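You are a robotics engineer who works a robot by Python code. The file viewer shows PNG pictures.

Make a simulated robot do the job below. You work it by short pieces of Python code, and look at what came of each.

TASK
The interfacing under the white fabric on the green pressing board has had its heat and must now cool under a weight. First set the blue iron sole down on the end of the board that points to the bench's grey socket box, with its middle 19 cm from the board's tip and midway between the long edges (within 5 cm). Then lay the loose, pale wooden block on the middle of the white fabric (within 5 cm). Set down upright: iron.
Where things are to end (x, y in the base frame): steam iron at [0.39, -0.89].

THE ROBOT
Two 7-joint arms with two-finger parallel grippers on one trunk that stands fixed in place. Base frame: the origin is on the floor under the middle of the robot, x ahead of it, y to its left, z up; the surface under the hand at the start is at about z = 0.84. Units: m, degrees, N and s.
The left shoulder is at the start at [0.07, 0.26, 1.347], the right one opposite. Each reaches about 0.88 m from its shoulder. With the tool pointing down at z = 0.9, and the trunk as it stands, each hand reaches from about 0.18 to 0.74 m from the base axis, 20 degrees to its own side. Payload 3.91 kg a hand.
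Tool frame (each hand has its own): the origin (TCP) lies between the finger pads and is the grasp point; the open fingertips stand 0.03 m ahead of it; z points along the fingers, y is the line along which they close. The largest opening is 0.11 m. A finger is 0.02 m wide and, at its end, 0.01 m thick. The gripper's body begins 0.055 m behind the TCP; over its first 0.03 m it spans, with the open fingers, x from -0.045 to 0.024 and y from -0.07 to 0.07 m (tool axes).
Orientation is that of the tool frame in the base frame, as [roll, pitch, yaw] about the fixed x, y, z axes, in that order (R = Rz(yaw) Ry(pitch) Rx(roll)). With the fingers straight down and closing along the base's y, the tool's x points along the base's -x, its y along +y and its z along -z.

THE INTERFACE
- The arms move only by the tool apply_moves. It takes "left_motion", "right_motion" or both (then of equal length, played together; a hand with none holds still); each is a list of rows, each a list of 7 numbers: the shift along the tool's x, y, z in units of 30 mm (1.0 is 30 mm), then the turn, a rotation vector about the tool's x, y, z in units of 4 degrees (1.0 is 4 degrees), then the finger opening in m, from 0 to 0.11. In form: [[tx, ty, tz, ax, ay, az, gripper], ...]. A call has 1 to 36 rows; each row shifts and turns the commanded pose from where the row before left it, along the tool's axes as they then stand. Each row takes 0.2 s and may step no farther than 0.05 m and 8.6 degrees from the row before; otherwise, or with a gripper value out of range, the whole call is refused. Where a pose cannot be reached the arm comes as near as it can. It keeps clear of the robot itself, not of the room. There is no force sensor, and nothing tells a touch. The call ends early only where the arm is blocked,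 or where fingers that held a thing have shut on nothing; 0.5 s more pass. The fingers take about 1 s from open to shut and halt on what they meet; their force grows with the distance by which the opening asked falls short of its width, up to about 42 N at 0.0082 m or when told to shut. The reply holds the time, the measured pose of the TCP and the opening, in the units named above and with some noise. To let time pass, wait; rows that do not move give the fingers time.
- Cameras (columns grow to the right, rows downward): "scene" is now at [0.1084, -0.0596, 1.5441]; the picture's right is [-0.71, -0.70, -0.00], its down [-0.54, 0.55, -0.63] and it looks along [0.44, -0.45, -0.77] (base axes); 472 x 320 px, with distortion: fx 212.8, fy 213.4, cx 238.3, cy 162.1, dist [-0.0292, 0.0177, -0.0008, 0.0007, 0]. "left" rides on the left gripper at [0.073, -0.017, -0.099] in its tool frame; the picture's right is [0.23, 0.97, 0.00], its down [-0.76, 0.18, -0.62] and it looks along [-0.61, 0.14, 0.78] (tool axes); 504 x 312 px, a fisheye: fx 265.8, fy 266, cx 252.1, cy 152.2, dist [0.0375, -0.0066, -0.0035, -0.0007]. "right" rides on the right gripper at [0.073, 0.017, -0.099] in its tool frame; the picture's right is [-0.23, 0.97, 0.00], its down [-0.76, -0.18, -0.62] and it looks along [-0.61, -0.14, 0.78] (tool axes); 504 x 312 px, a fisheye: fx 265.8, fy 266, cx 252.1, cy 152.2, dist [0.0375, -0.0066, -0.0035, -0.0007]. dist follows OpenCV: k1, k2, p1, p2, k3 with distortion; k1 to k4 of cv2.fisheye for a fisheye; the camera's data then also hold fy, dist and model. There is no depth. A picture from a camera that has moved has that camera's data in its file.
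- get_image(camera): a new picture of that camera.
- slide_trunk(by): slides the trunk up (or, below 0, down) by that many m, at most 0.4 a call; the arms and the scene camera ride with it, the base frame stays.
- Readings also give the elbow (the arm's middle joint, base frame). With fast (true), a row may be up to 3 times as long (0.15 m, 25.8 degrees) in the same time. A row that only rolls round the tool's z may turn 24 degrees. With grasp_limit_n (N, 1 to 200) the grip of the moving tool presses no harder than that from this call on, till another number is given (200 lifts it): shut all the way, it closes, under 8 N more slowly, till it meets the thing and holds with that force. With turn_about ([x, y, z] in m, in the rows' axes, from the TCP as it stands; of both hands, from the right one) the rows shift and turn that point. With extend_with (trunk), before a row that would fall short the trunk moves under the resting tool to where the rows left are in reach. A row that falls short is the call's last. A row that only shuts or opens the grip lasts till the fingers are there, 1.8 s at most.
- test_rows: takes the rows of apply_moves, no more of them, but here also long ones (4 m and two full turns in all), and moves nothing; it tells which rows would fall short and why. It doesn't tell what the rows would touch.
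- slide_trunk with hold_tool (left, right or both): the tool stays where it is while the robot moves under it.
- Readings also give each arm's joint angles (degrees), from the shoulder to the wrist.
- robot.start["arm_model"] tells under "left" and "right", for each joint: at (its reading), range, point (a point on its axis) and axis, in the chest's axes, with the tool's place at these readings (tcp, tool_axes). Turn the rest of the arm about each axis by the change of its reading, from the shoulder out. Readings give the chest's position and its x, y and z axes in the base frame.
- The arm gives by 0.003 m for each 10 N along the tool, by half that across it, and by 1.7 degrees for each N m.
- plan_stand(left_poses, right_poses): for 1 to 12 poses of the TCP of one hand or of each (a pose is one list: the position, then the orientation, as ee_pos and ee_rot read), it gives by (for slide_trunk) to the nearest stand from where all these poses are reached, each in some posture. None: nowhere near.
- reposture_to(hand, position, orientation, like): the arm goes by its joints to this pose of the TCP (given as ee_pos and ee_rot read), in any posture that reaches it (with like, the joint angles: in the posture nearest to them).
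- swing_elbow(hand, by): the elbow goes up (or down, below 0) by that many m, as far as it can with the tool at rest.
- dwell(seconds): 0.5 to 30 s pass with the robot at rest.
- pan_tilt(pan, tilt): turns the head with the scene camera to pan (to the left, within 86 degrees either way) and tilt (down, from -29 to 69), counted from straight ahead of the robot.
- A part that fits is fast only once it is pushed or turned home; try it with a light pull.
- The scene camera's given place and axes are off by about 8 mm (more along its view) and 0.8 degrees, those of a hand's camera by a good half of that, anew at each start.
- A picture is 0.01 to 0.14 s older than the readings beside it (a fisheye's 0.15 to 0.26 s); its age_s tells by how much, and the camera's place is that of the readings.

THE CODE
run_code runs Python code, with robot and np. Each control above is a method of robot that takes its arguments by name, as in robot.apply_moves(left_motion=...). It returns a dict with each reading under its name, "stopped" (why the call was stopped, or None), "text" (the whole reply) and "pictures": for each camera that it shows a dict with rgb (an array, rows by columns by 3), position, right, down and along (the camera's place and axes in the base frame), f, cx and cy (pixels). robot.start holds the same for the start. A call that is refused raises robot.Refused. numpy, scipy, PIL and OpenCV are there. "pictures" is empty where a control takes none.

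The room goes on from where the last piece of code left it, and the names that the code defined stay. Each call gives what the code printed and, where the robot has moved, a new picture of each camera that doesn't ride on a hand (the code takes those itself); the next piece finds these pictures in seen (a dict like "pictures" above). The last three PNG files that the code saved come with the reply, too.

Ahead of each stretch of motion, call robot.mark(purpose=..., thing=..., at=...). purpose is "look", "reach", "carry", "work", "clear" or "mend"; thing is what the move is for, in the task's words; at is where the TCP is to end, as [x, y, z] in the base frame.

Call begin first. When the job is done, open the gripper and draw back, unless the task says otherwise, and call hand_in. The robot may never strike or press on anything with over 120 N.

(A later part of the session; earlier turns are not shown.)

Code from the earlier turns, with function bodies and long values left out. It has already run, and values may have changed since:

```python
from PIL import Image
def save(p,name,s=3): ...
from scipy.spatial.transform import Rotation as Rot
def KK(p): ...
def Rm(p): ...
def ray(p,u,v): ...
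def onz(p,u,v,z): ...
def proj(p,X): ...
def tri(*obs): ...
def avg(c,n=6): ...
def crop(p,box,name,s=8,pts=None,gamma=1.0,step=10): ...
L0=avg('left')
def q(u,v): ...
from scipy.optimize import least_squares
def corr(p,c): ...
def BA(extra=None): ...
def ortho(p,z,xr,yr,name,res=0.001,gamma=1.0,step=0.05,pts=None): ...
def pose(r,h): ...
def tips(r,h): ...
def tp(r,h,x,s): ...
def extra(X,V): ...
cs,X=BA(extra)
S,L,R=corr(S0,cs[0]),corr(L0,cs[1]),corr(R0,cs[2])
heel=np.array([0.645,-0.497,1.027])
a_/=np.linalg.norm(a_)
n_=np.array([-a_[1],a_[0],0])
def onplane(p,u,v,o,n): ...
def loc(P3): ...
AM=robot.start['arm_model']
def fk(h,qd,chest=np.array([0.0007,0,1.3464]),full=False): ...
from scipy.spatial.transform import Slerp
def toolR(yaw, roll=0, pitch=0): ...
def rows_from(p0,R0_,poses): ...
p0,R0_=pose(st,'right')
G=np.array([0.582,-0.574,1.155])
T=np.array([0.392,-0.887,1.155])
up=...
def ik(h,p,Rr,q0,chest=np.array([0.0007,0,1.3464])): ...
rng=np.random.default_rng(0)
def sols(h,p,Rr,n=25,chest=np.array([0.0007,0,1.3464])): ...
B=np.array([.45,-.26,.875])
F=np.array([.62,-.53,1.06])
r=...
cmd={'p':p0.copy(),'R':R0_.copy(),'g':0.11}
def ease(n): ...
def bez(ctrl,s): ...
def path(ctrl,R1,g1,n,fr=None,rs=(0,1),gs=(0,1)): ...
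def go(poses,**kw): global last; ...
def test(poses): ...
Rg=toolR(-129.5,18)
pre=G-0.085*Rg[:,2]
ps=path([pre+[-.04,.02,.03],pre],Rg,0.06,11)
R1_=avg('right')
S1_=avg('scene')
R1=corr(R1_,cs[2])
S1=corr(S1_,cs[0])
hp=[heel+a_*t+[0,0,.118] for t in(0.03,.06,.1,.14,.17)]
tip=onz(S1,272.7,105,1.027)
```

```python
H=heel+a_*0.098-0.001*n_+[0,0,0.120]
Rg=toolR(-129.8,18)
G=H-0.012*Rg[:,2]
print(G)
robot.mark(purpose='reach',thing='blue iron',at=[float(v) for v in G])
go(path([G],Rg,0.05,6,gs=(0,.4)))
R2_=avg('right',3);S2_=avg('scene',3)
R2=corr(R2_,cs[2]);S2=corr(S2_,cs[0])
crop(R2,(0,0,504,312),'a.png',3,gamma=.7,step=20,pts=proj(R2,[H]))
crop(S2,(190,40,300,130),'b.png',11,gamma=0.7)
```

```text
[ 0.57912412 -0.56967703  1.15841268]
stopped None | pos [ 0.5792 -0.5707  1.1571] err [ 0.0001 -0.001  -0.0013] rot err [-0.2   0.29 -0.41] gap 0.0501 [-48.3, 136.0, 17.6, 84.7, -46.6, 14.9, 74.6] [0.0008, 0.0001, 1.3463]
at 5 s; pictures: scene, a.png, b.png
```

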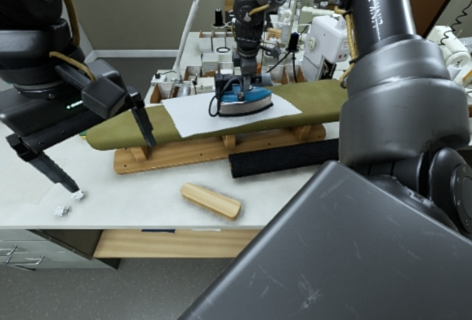

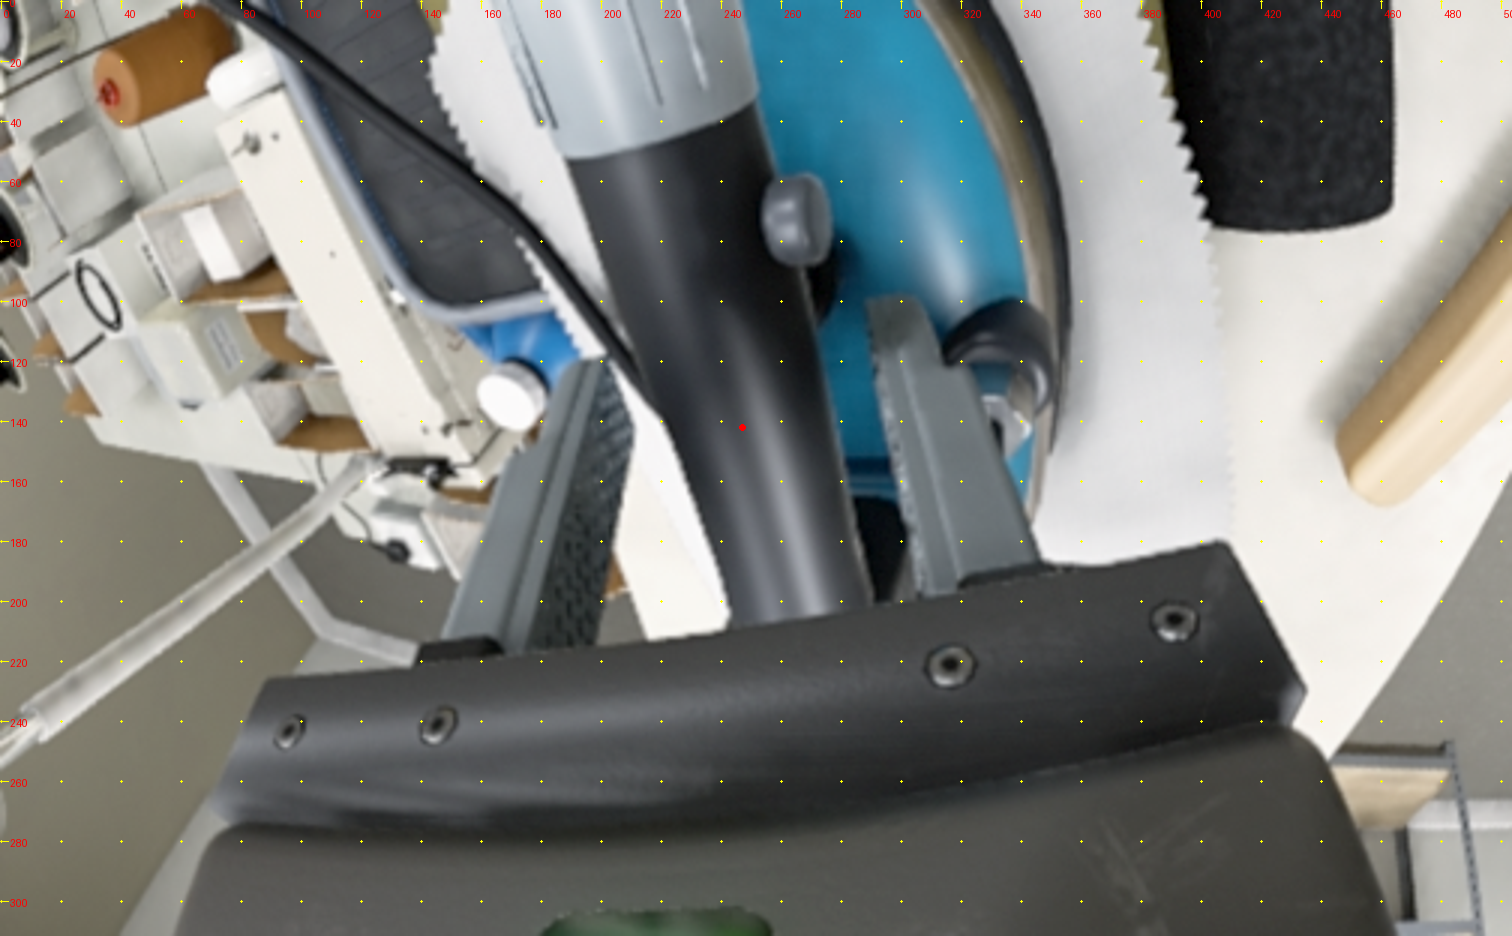

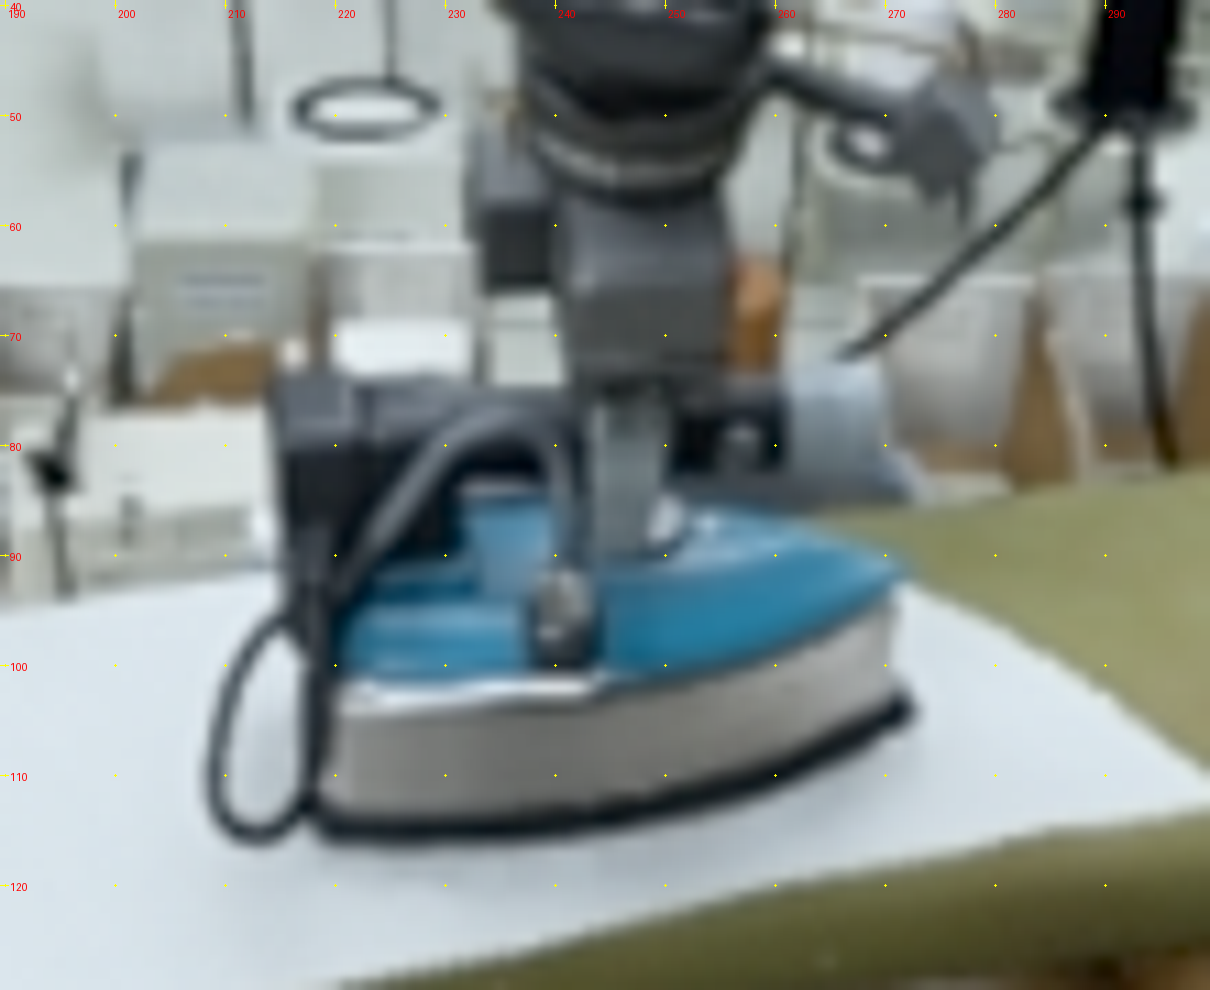

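```python
print(tri((S1,256.7,80),(R1,267.5,34),(R2,266,72.5)))
go([(cmd['p'],cmd['R'],0.0)])
Gm,Rgm=pose(last,'right')
R3=corr(avg('right',2),cs[2])
assert 0.02<last['right_finger_gap']<0.04
T=np.array([0.39,-0.89,G[2]])+np.r_[(G-(heel+a_*0.104))[:2],0]
robot.mark(purpose='carry',thing='blue iron',at=[float(v) for v in T])
go(path([G+[0,0,.045]],Rg,0.0,5))
R4=corr(avg('right',3),cs[2]);S4=corr(avg('scene',3),cs[0])
crop(R3,(0,0,504,312),'c.png',3,gamma=.7,step=20)
crop(R4,(0,0,504,312),'a.png',3,gamma=.7,step=20)
crop(S4,(190,30,300,130),'b.png',11,gamma=0.7)
```

```text
(array([ 0.5423, -0.5901,  1.1502]), [0.0003, 0.001, 0.0008])
stopped None | pos [ 0.579  -0.5707  1.1569] err [-0.0001 -0.001  -0.0015] rot err [-0.3   0.32  0.  ] gap 0.0303 [-48.3, 136.0, 17.7, 84.9, -46.7, 14.7, 75.0] [0.0011, -0.0003, 1.3463]
stopped None | pos [ 0.5782 -0.5709  1.2014] err [-0.0009 -0.0012 -0.002 ] rot err [-0.2   0.25  0.13] gap 0.0303 [-42.9, 137.4, 17.1, 84.8, -50.4, 18.4, 74.0] [0.0031, -0.0036, 1.3466]
at 9 s; pictures: scene, c.png, a.png, b.png
```

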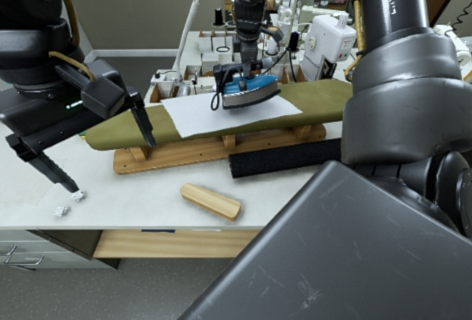

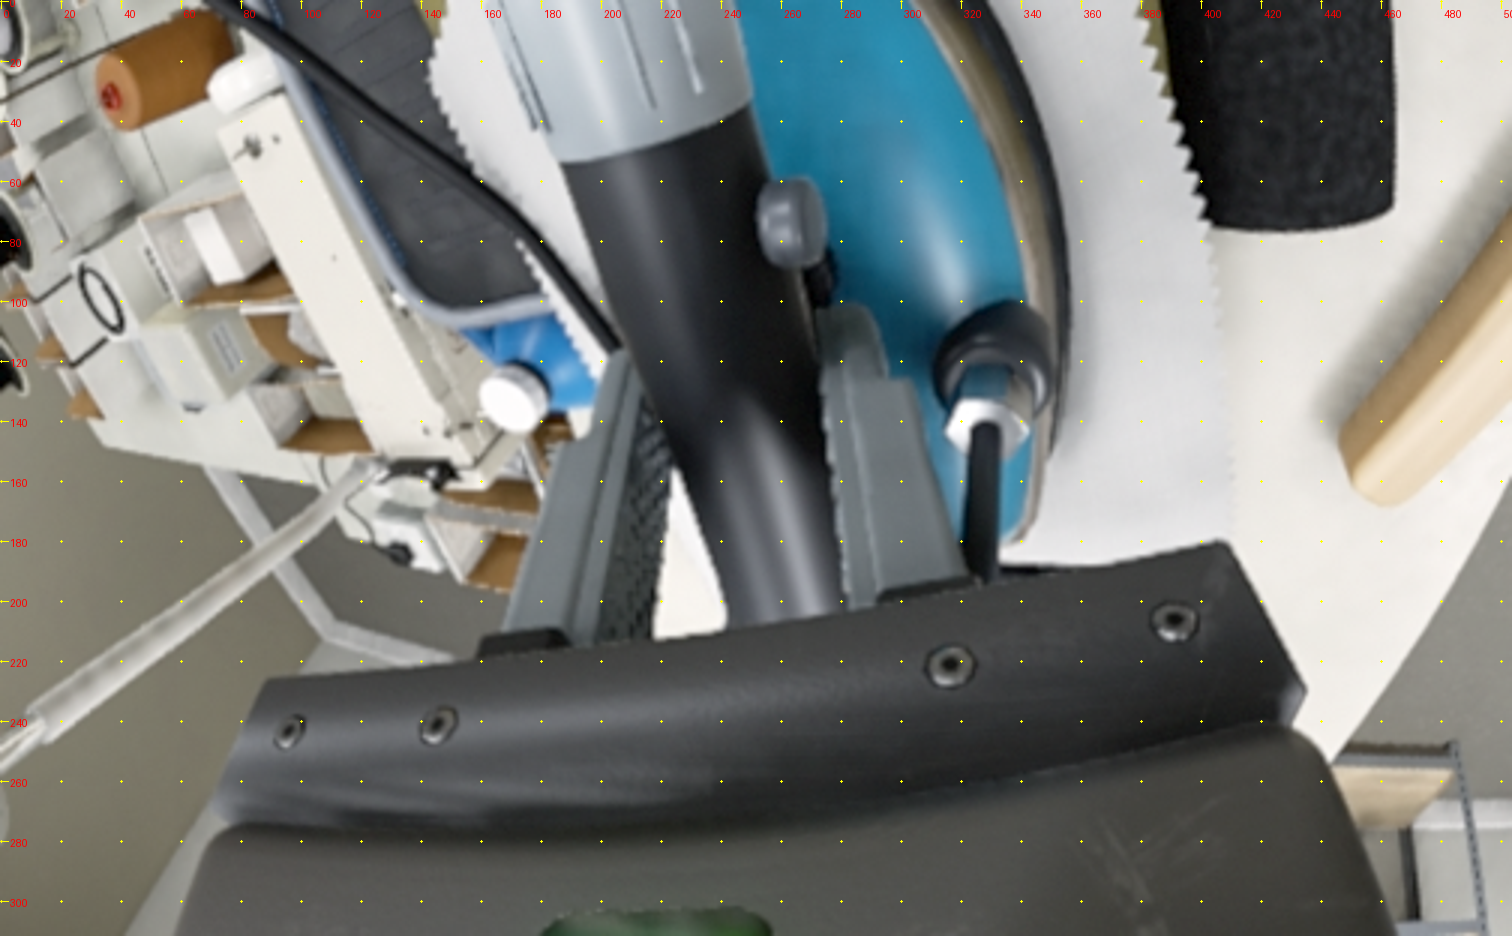

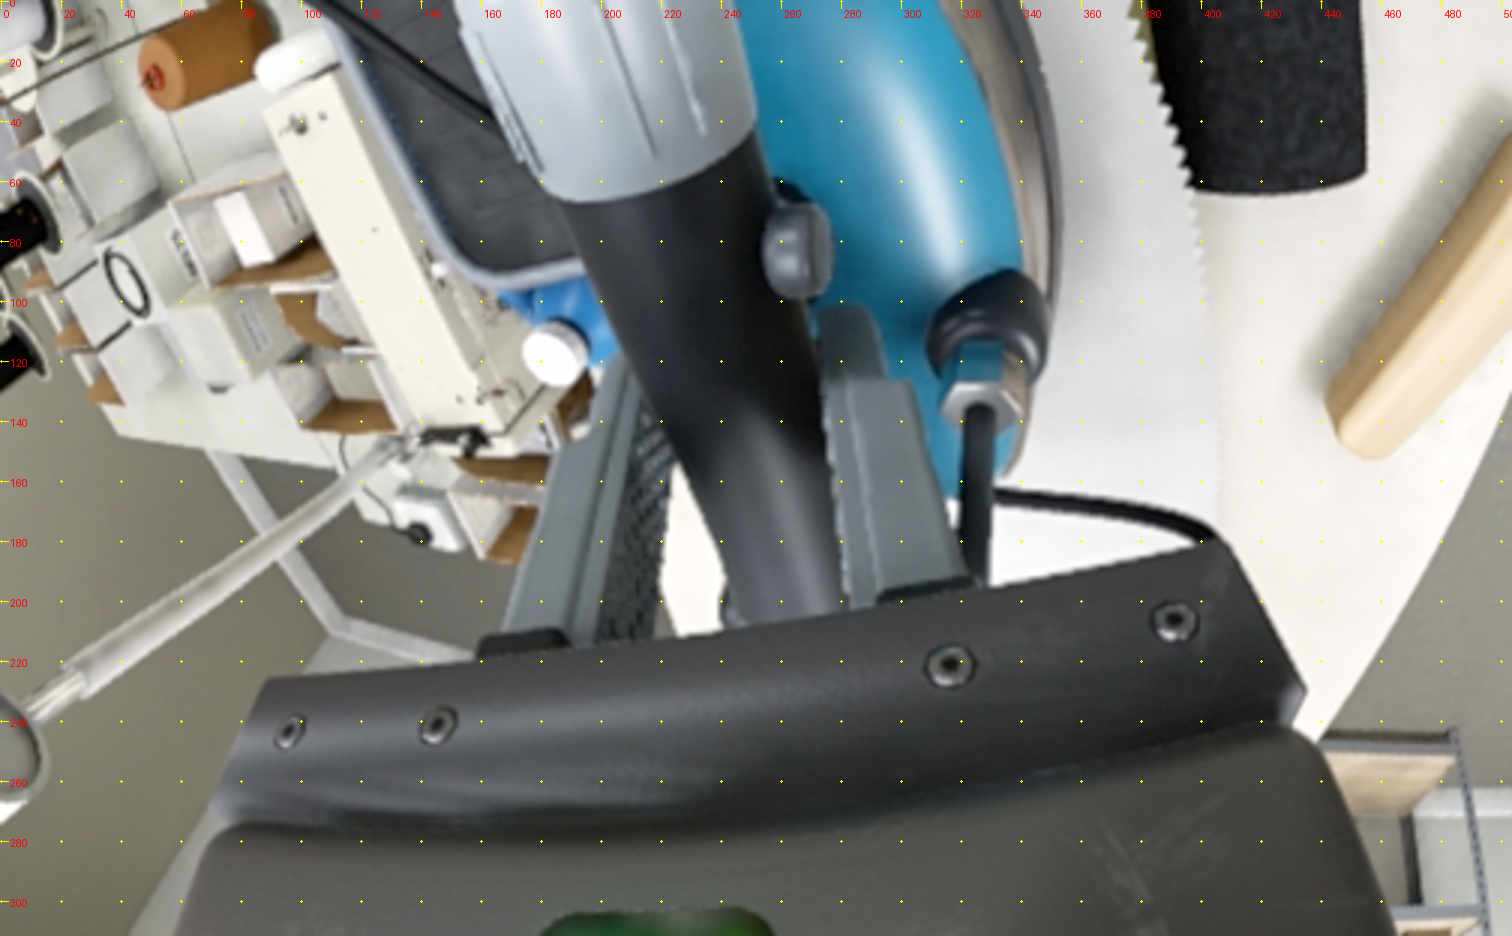

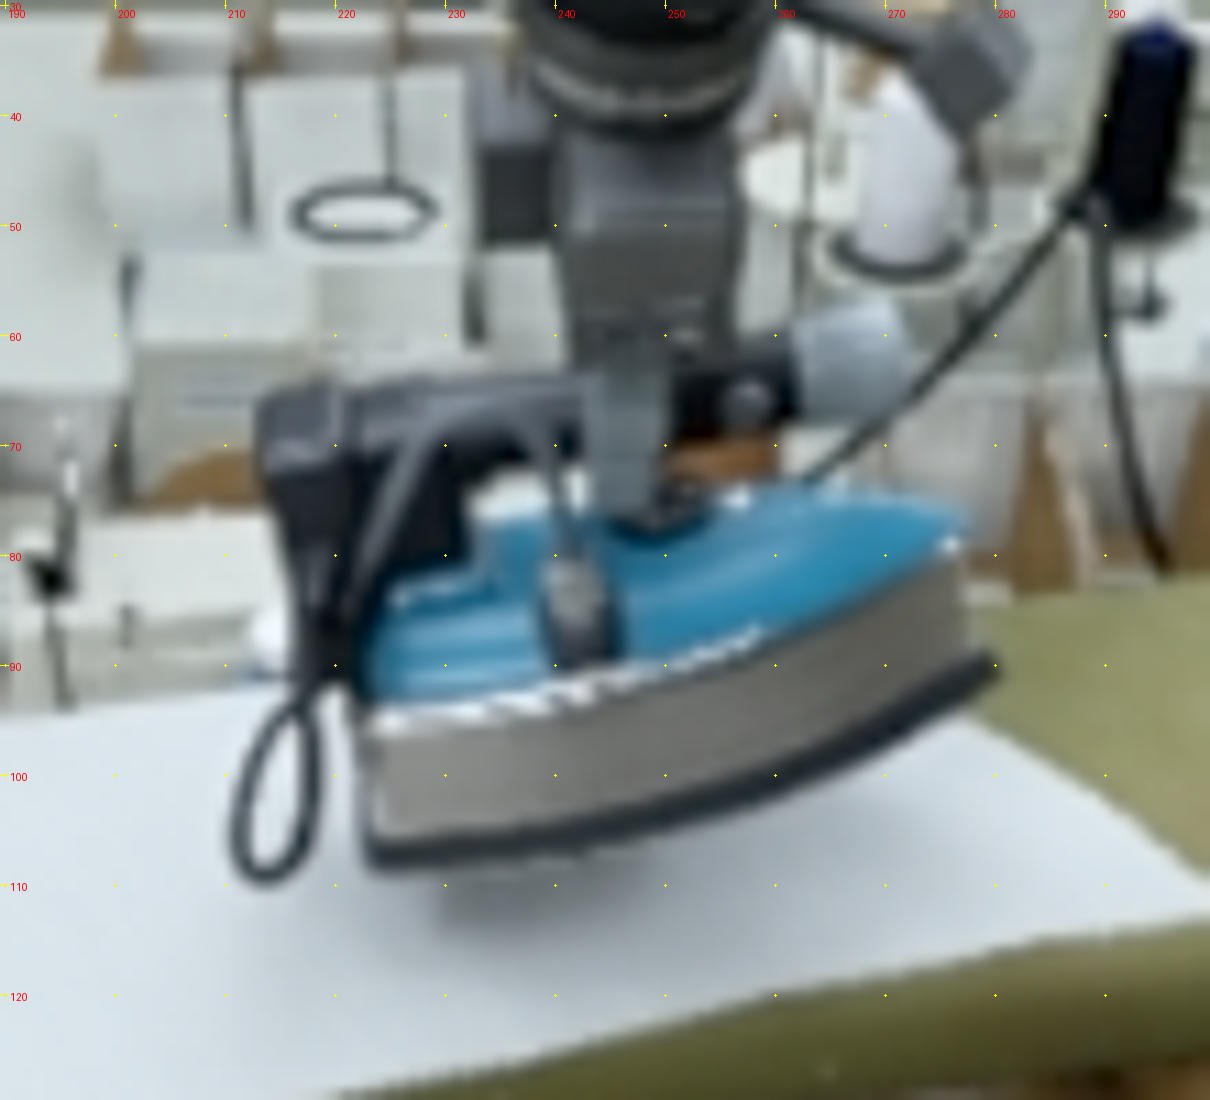

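```python
p4,Rr4=pose(last,'right')
feat={'heel':np.array([0.6104,-0.463,1.027]),'tip':tip,'btn':np.array([0.5423,-0.5901,1.1502]),'nut':np.array([0.5637,-0.5335,1.1217]),'post':np.array([0.6319,-0.4782,1.1624])}
def fitiron(ob,Hn,Rn=np.eye(3)):
    def f(x):
        Q=Rot.from_rotvec(x[3:]).as_matrix()@Rn
        return np.r_[np.ravel([proj(p,Q@(feat[k]-H)+Hn+x[:3])[0]-uv for p,k,uv in ob]),x[:3]/0.003]
    s=least_squares(f,np.zeros(6),x_scale=.01); return s
s=fitiron([(S4,'heel',(222.7,108.2)),(S4,'tip',(280.3,90.7)),(S4,'btn',(257.5,66.5)),(S4,'post',(213.5,71.5)),(R4,'btn',(266,82.5)),(R4,'nut',(326.5,135))],H+p4-Gm)
print(s.x[:3].round(4),'about tool',np.degrees(Rr4.T@s.x[3:]).round(1),s.fun.round(1))
Q=Rot.from_rotvec(s.x[3:]).as_matrix()
for l in(-.045,.045):
    hc=heel-0.005*a_+l*n_; d=Q@(hc-H)+s.x[:3]-(hc-H); print('heel shift along,lat,z',round(d@a_,4),round(d@n_,4),round(d[2],4))
T=np.array([0.393,-0.885,G[2]])+np.r_[(G-(heel+a_*0.104))[:2],0]
Rt=toolR(-127,18); at_=Rt[:,0]
Tup=T-0.02*at_+[0,0,.04]
ps=path([(cmd['p']+Tup)/2+[-.005,0,.025],Tup],Rt,0.0,16)
test(ps+[(T,Rt,0.)])
```

```text
[-0.0012  0.0015  0.0008] about tool [ 0.9  9.1 -0.2] [-0.2  0.6 -0.3  0.5  0.  -0.6 -0.3 -1.1  0.   0.3 -0.1 -0.7 -0.4  0.5
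  0.3]
heel shift along,lat,z 0.0173 0.0043 -0.0142
heel shift along,lat,z 0.0212 0.0042 -0.0126
every row is in reach
at 9 s; pictures: scene
```

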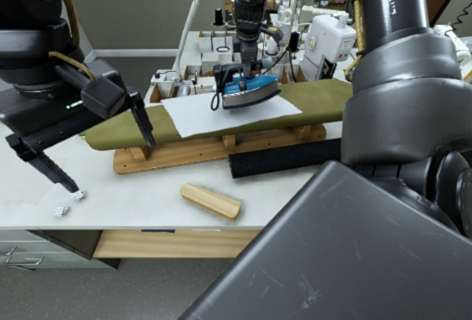

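```python
robot.mark(purpose='carry',thing='blue iron',at=[float(v) for v in T])
go(ps)
R5=corr(avg('right',3),cs[2]);S5=corr(avg('scene',3),cs[0])
crop(R5,(0,0,504,312),'a.png',3,gamma=.7,step=20)
crop(S5,(150,20,400,150),'b.png',6,gamma=0.7)
```

```text
stopped None | pos [ 0.4068 -0.8616  1.1971] err [ 0.0016 -0.0002 -0.0013] rot err [-0.3  -0.06  0.13] gap 0.0303 [-33.2, 117.4, -10.0, 50.5, -44.0, 39.5, 29.4] [0.0027, -0.0036, 1.3467]
at 13 s; pictures: scene, a.png, b.png
```

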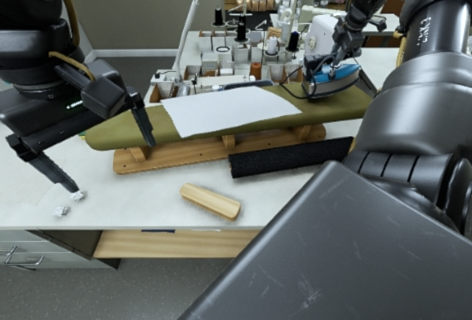

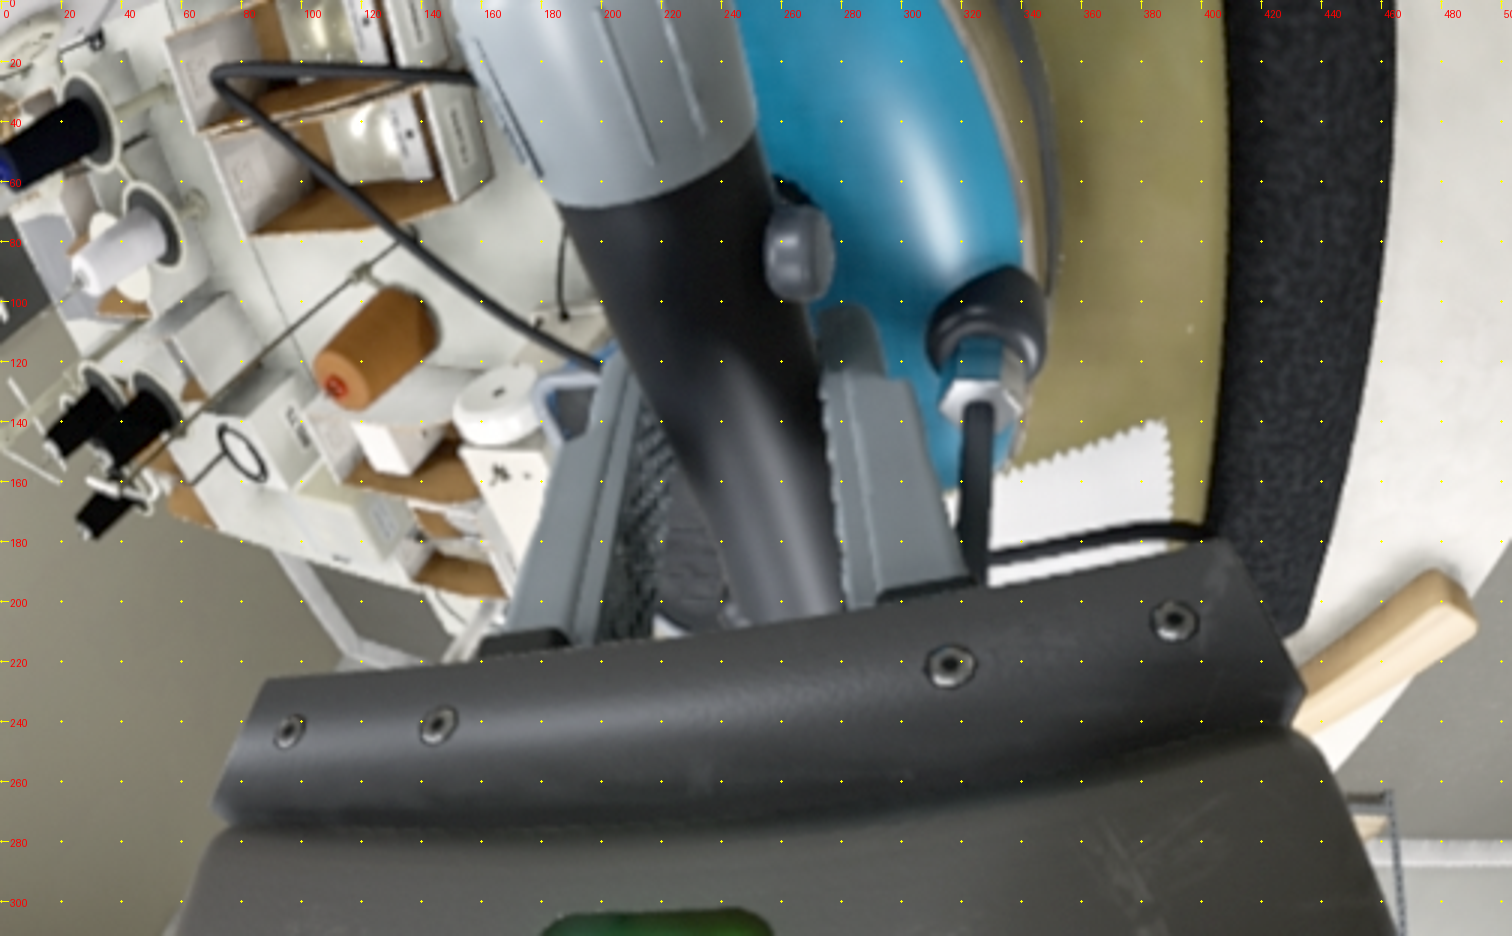

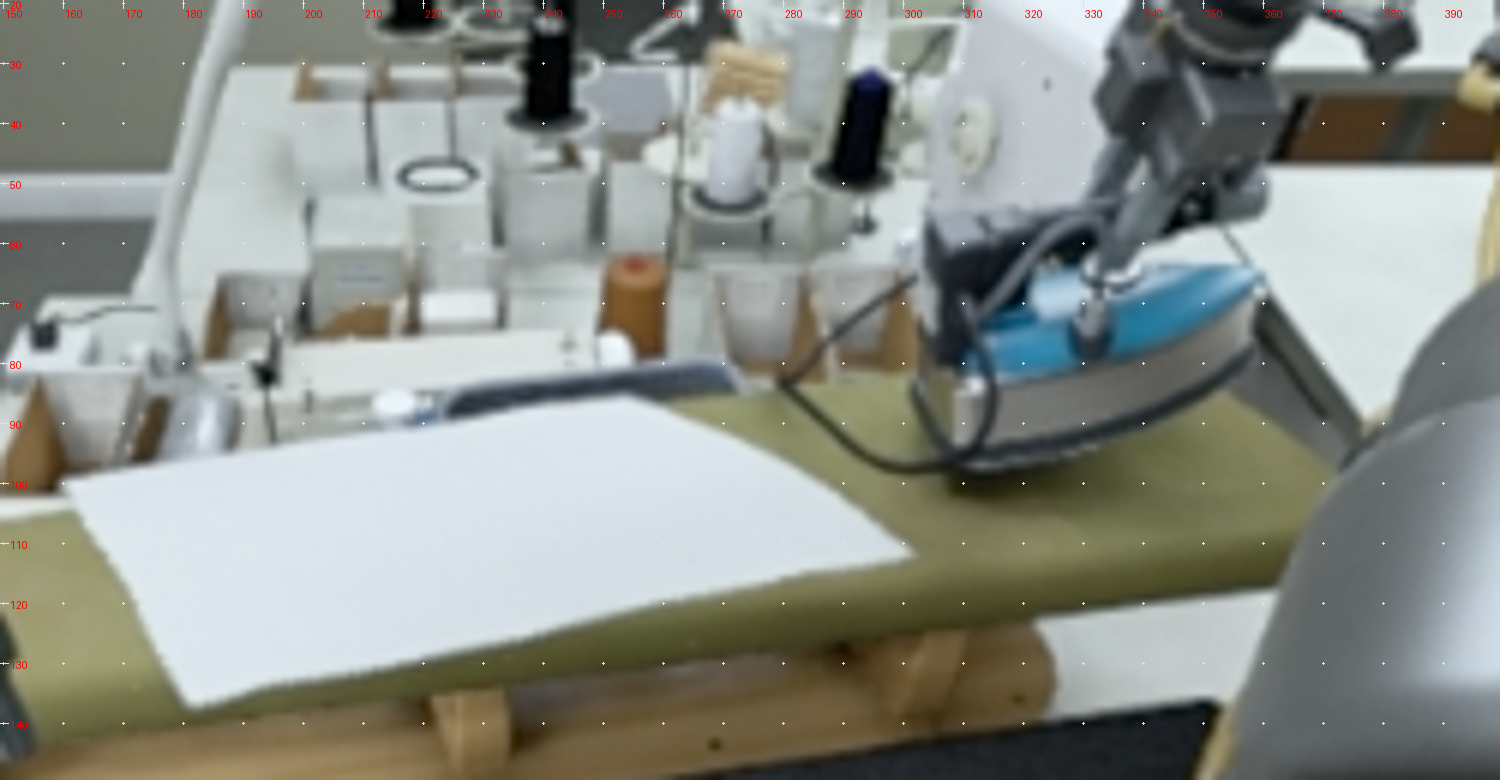

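```python
Tf=T+[0,0,-0.003]
robot.mark(purpose='carry',thing='blue iron',at=[float(v) for v in Tf])
ps=[(T-f*at_+[0,0,z],Rt,0.0) for f,z in [(.02,.035),(.02,.026),(.02,.018),(.019,.012),(.013,.008),(.007,.004),(.002,0.0),(0,-.003)]]
go(ps)
R6=corr(avg('right',3),cs[2]);S6=corr(avg('scene',3),cs[0])
crop(R6,(0,0,504,312),'a.png',3,gamma=.7,step=20)
Qz=Rt@Rg.T; p6,_=pose(last,'right')
crop(S6,(270,30,390,130),'b.png',10,gamma=0.7,pts=[proj(S6,Qz@(feat[k]-Gm)+p6)[0] for k in feat])
```

```text
stopped None | pos [ 0.3924 -0.8774  1.1588] err [-0.0008 -0.      0.0034] rot err [ 0.51 -0.64  0.95] gap 0.0308 [-37.5, 113.4, -8.3, 48.3, -39.6, 38.7, 29.6] [0.0008, -0.003, 1.3466]
at 15 s; pictures: scene, a.png, b.png
```

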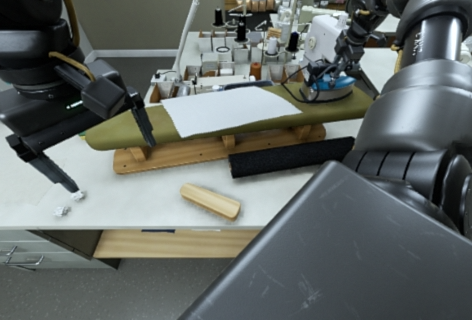

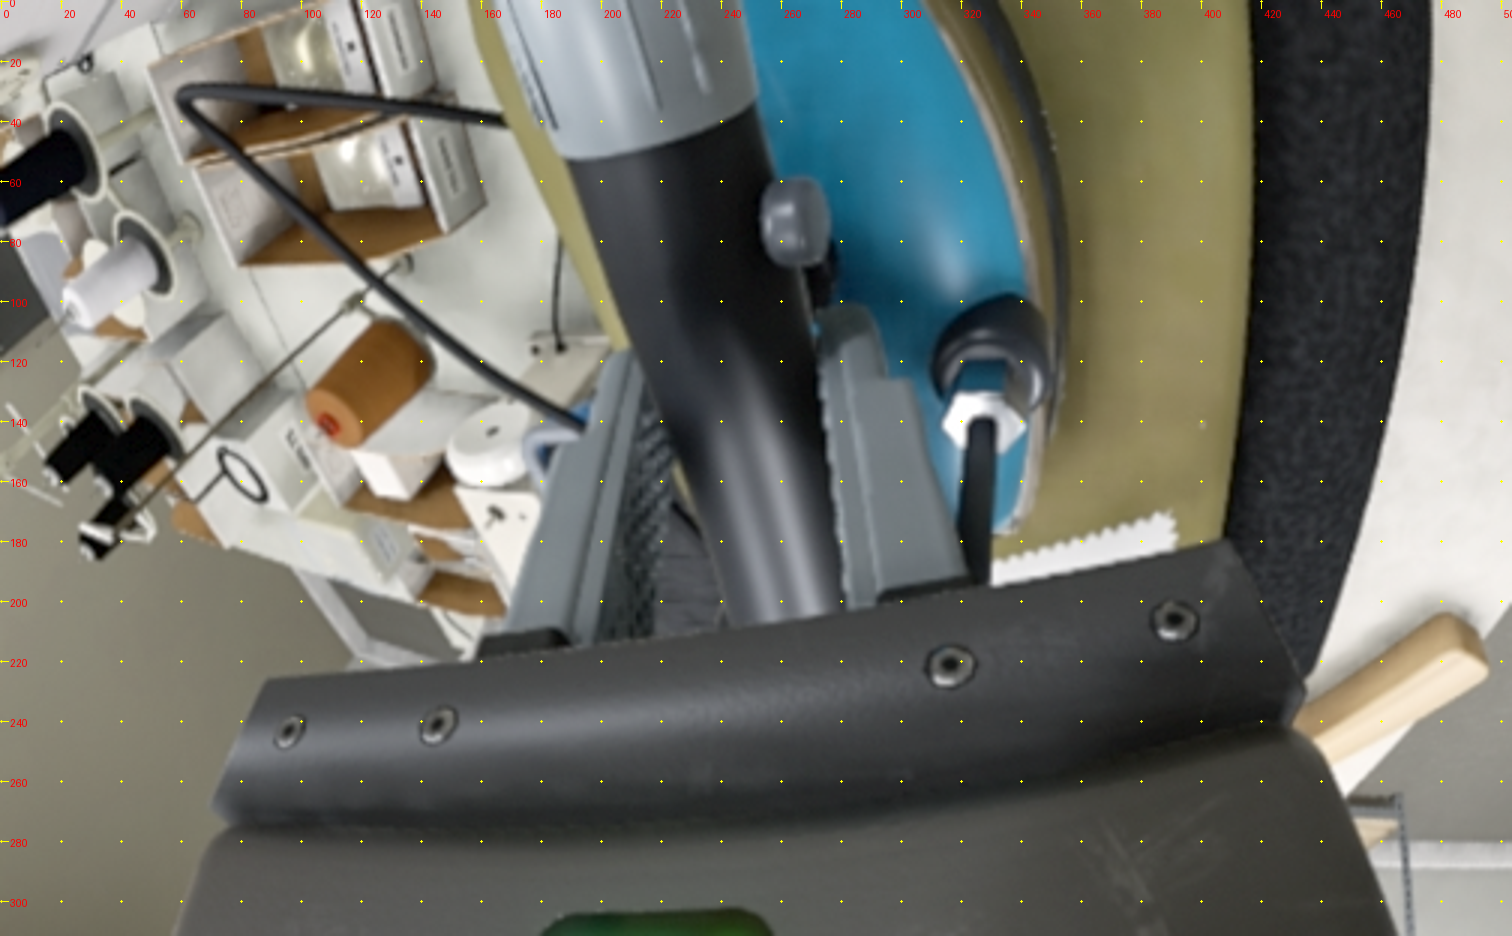

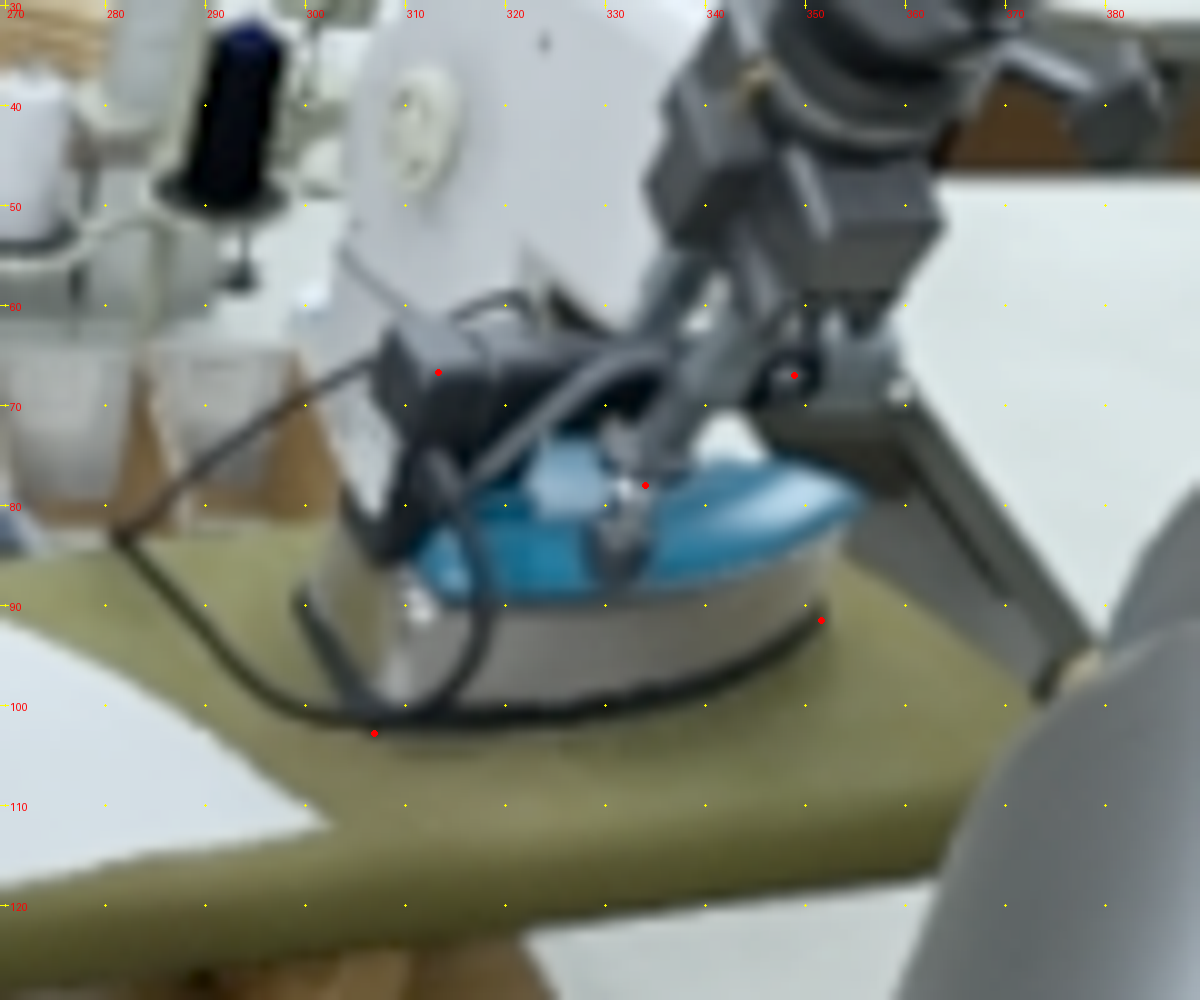

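```python
fc=[onz(S5,159.5,100,1.02),onz(S5,181.3,137.5,1.0166),onz(S5,302.3,112,1.027),onz(S5,254.5,85.3,1.025)]
print(np.round(fc,3),np.mean(fc,0))
ortho(S5,1.027,(0.2,.95),(-1.1,-0.2),'a.png',res=0.0008,pts=fc+[np.mean(fc,0)])
ims=[]
for p in (S,R,L,R1):
    ortho(p,0.878,(0.3,0.6),(-0.36,-0.16),'t.png',res=0.0005,step=.02,gamma=1.3); ims.append(np.array(Image.open('t.png')))
Image.fromarray(np.hstack(ims)).save('b.png')
crop(R5,(410,170,504,260),'c.png',10)
```

```text
[[ 0.867 -0.37   1.02 ]
 [ 0.627 -0.305  1.017]
 [ 0.401 -0.708  1.027]
 [ 0.656 -0.719  1.025]] [ 0.63742533 -0.52545235  1.02215   ]
at 15 s; pictures: t.png, b.png, c.png
```

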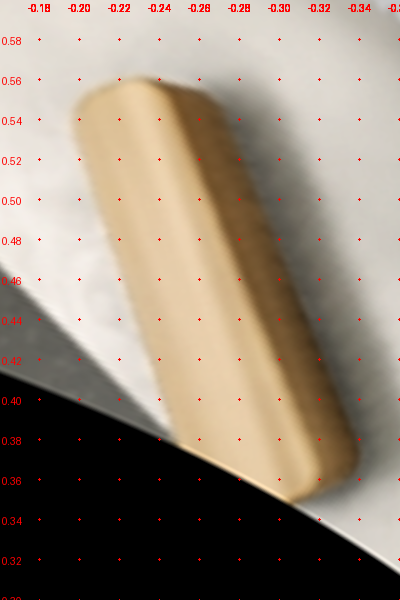

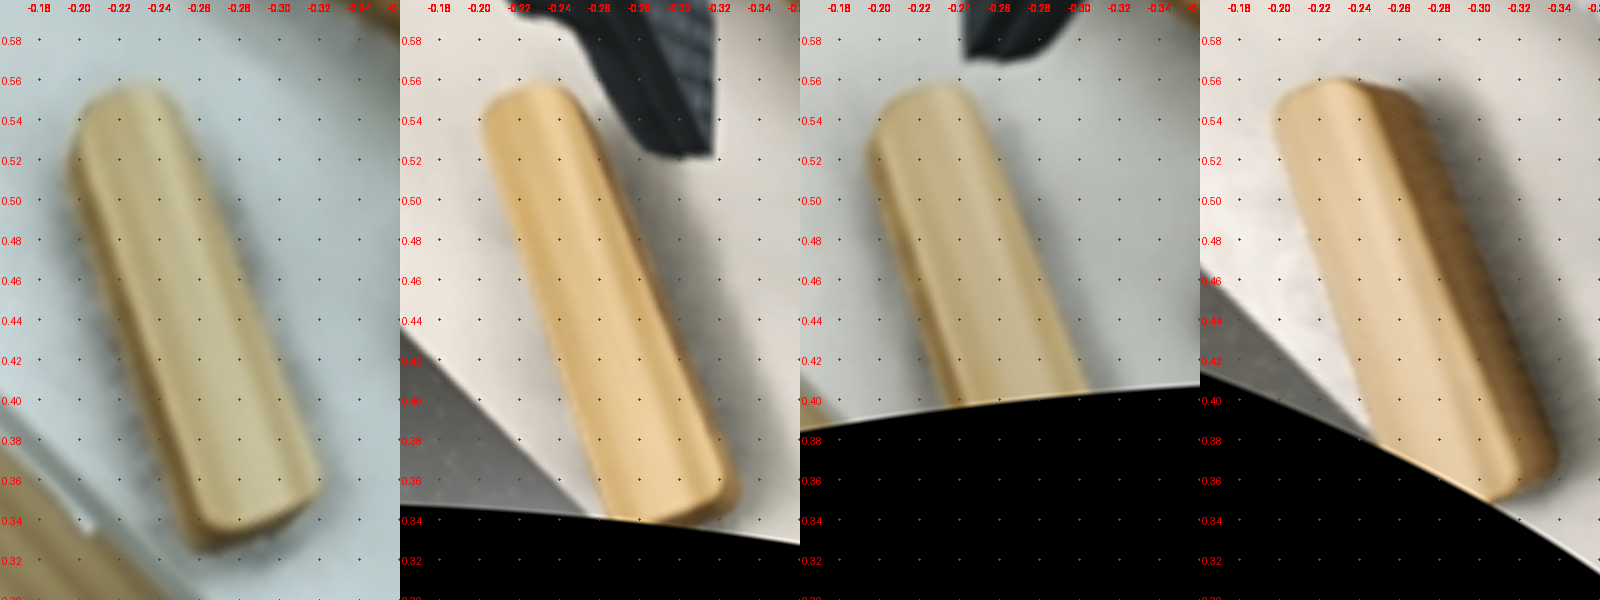

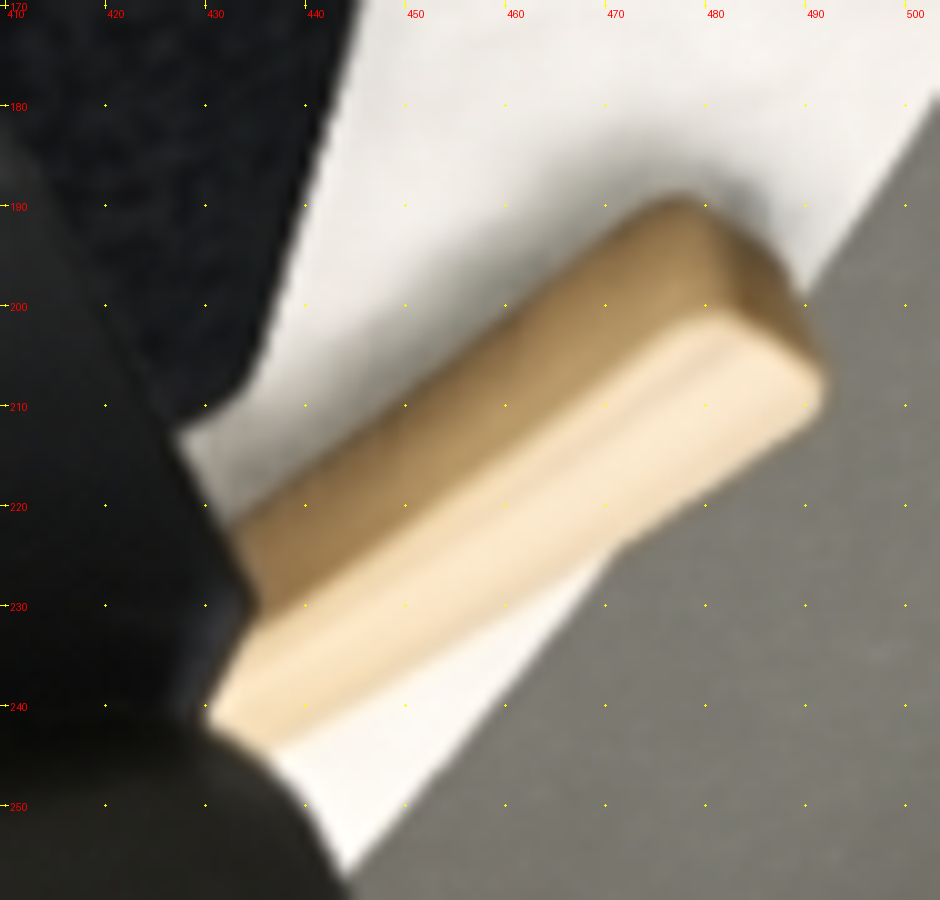

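View /workdir/runs/start0/a.png

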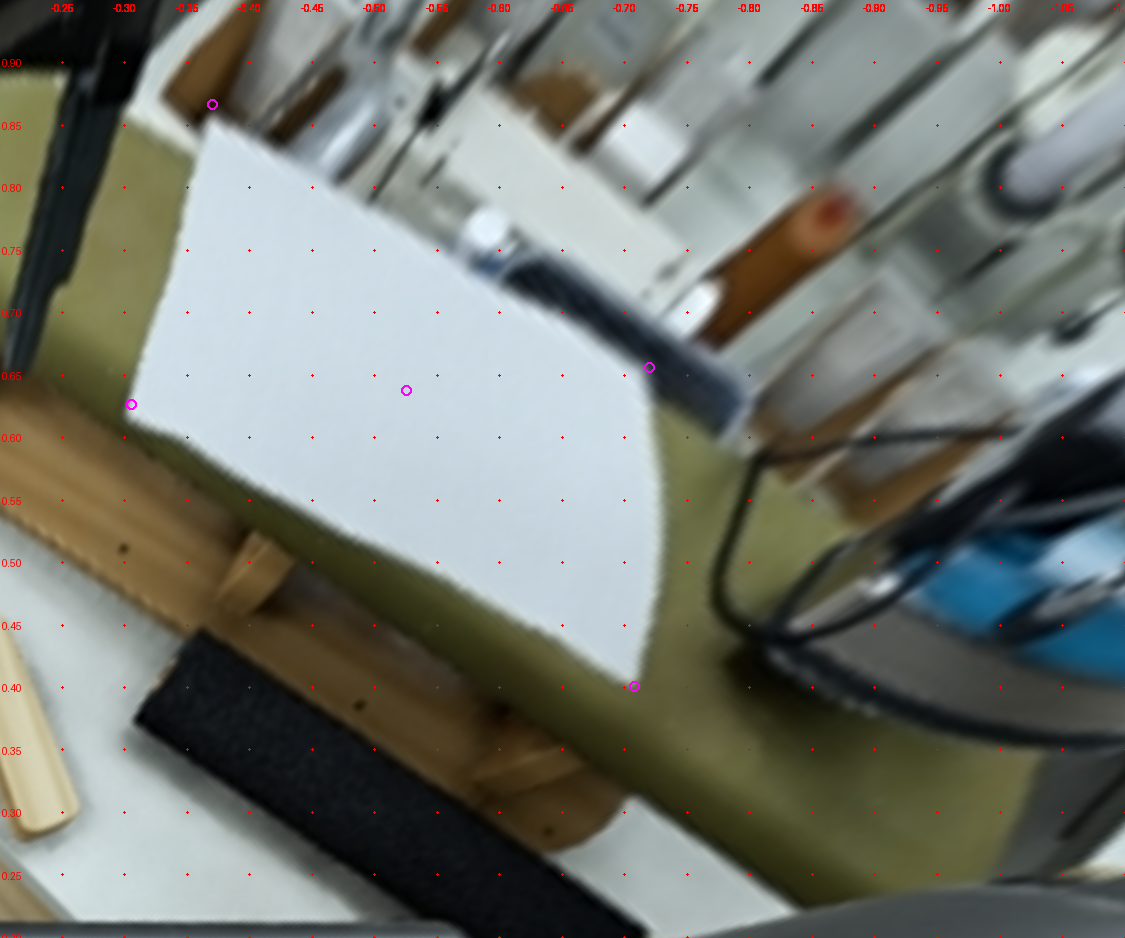

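```python
B=np.array([.443,-.260,.876]);F=np.array([.637,-.527,1.063])
qT=np.array(last['right_joint angles'])
print(robot.plan_stand(right_poses=[list(B)+list(Rot.from_matrix(toolR(-162)).as_euler('xyz',degrees=True)),list(F)+list(Rot.from_matrix(toolR(-124)).as_euler('xyz',degrees=True))])['text'])
for dz in [-.12,-.16,-.2,-.24]:
    ch=np.array([0.0007,0,1.3464+dz]); print(dz)
    qq=np.array([-40,140,10,115,-30,0,130.])
    for nm,p,Rr in [('Bup',B+[0,0,.1],toolR(-162)),('B',B,toolR(-162)),('Bup2',B+[0,0,.24],toolR(-155)),('Fup',F+[0,0,.05],toolR(-124)),('F',F,toolR(-124)),('Fup',F+[0,0,.13],toolR(-124))]:
        qq,e=ik('right',p,Rr,qq,ch); print(' ',nm,qq.round(0),round(e,2),fk('right',qq,ch,full=True)[2][3].round(2))
```

```text
by: 0.0
-0.12
  Bup [-63. 146.  50. 124. -59.   6. 156.] 0.04 [ 0.37 -0.45  1.36]
  B [-65. 146.  27. 122. -27.  -5. 145.] 30.95 [ 0.37 -0.46  1.34]
  Bup2 [-43. 146.  52. 123. -63.  28. 148.] 0.03 [ 0.31 -0.45  1.45]
  Fup [-64. 146.  48.  41. -83.  33.  37.] 12.06 [ 0.37 -0.45  1.35]
  F [-65. 146.  36.  49. -69.  40.  48.] 7.89 [ 0.37 -0.46  1.34]
  Fup [-55. 146.  44.  45. -83.  35.  39.] 23.31 [ 0.35 -0.45  1.4 ]
-0.16
  Bup [-56. 146.  50. 125. -59.  12. 157.] 0.04 [ 0.35 -0.45  1.35]
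  B [-65. 146.  38. 123. -43.  -1. 151.] 13.29 [ 0.37 -0.46  1.3 ]
  Bup2 [-39. 146.  55. 121. -66.  34. 146.] 0.02 [ 0.29 -0.45  1.43]
  Fup [-59. 146.  46.  43. -83.  34.  38.] 17.14 [ 0.36 -0.45  1.33]
  F [-65. 146.  47.  42. -82.  34.  38.] 10.98 [ 0.38 -0.45  1.31]
  Fup [-50. 146.  43.  46. -83.  36.  39.] 30.48 [ 0.33 -0.45  1.38]
-0.2
  Bup [-50. 146.  51. 125. -60.  18. 157.] 0.04 [ 0.33 -0.45  1.34]
  B [-65. 146.  49. 124. -57.   4. 155.] 1.23 [ 0.38 -0.45  1.27]
  Bup2 [-37. 146.  59. 117. -73.  39. 142.] 0.01 [ 0.28 -0.45  1.4 ]
  Fup [-55. 146.  44.  45. -83.  35.  39.] 23.31 [ 0.35 -0.45  1.32]
  F [-61. 146.  46.  43. -83.  34.  38.] 15.76 [ 0.37 -0.45  1.29]
  Fup [-46. 146.  43.  46. -83.  36.  39.] 38.53 [ 0.32 -0.45  1.36]
-0.24
  Bup [-45. 146.  52. 124. -61.  24. 156.] 0.04 [ 0.32 -0.45  1.32]
  B [-59. 146.  50. 125. -59.   9. 156.] 0.0 [ 0.36 -0.45  1.26]
  Bup2 [-37. 146.  66. 112. -83.  43. 136.] 0.2 [ 0.28 -0.45  1.36]
  Fup [-50. 146.  43.  46. -83.  36.  39.] 30.48 [ 0.33 -0.45  1.3 ]
  F [-56. 146.  44.  44. -83.  35.  38.] 21.67 [ 0.35 -0.45  1.27]
  Fup [-42. 146.  44.  46. -83.  35.  39.] 47.39 [ 0.31 -0.45  1.33]
at 15 s; pictures: scene
```

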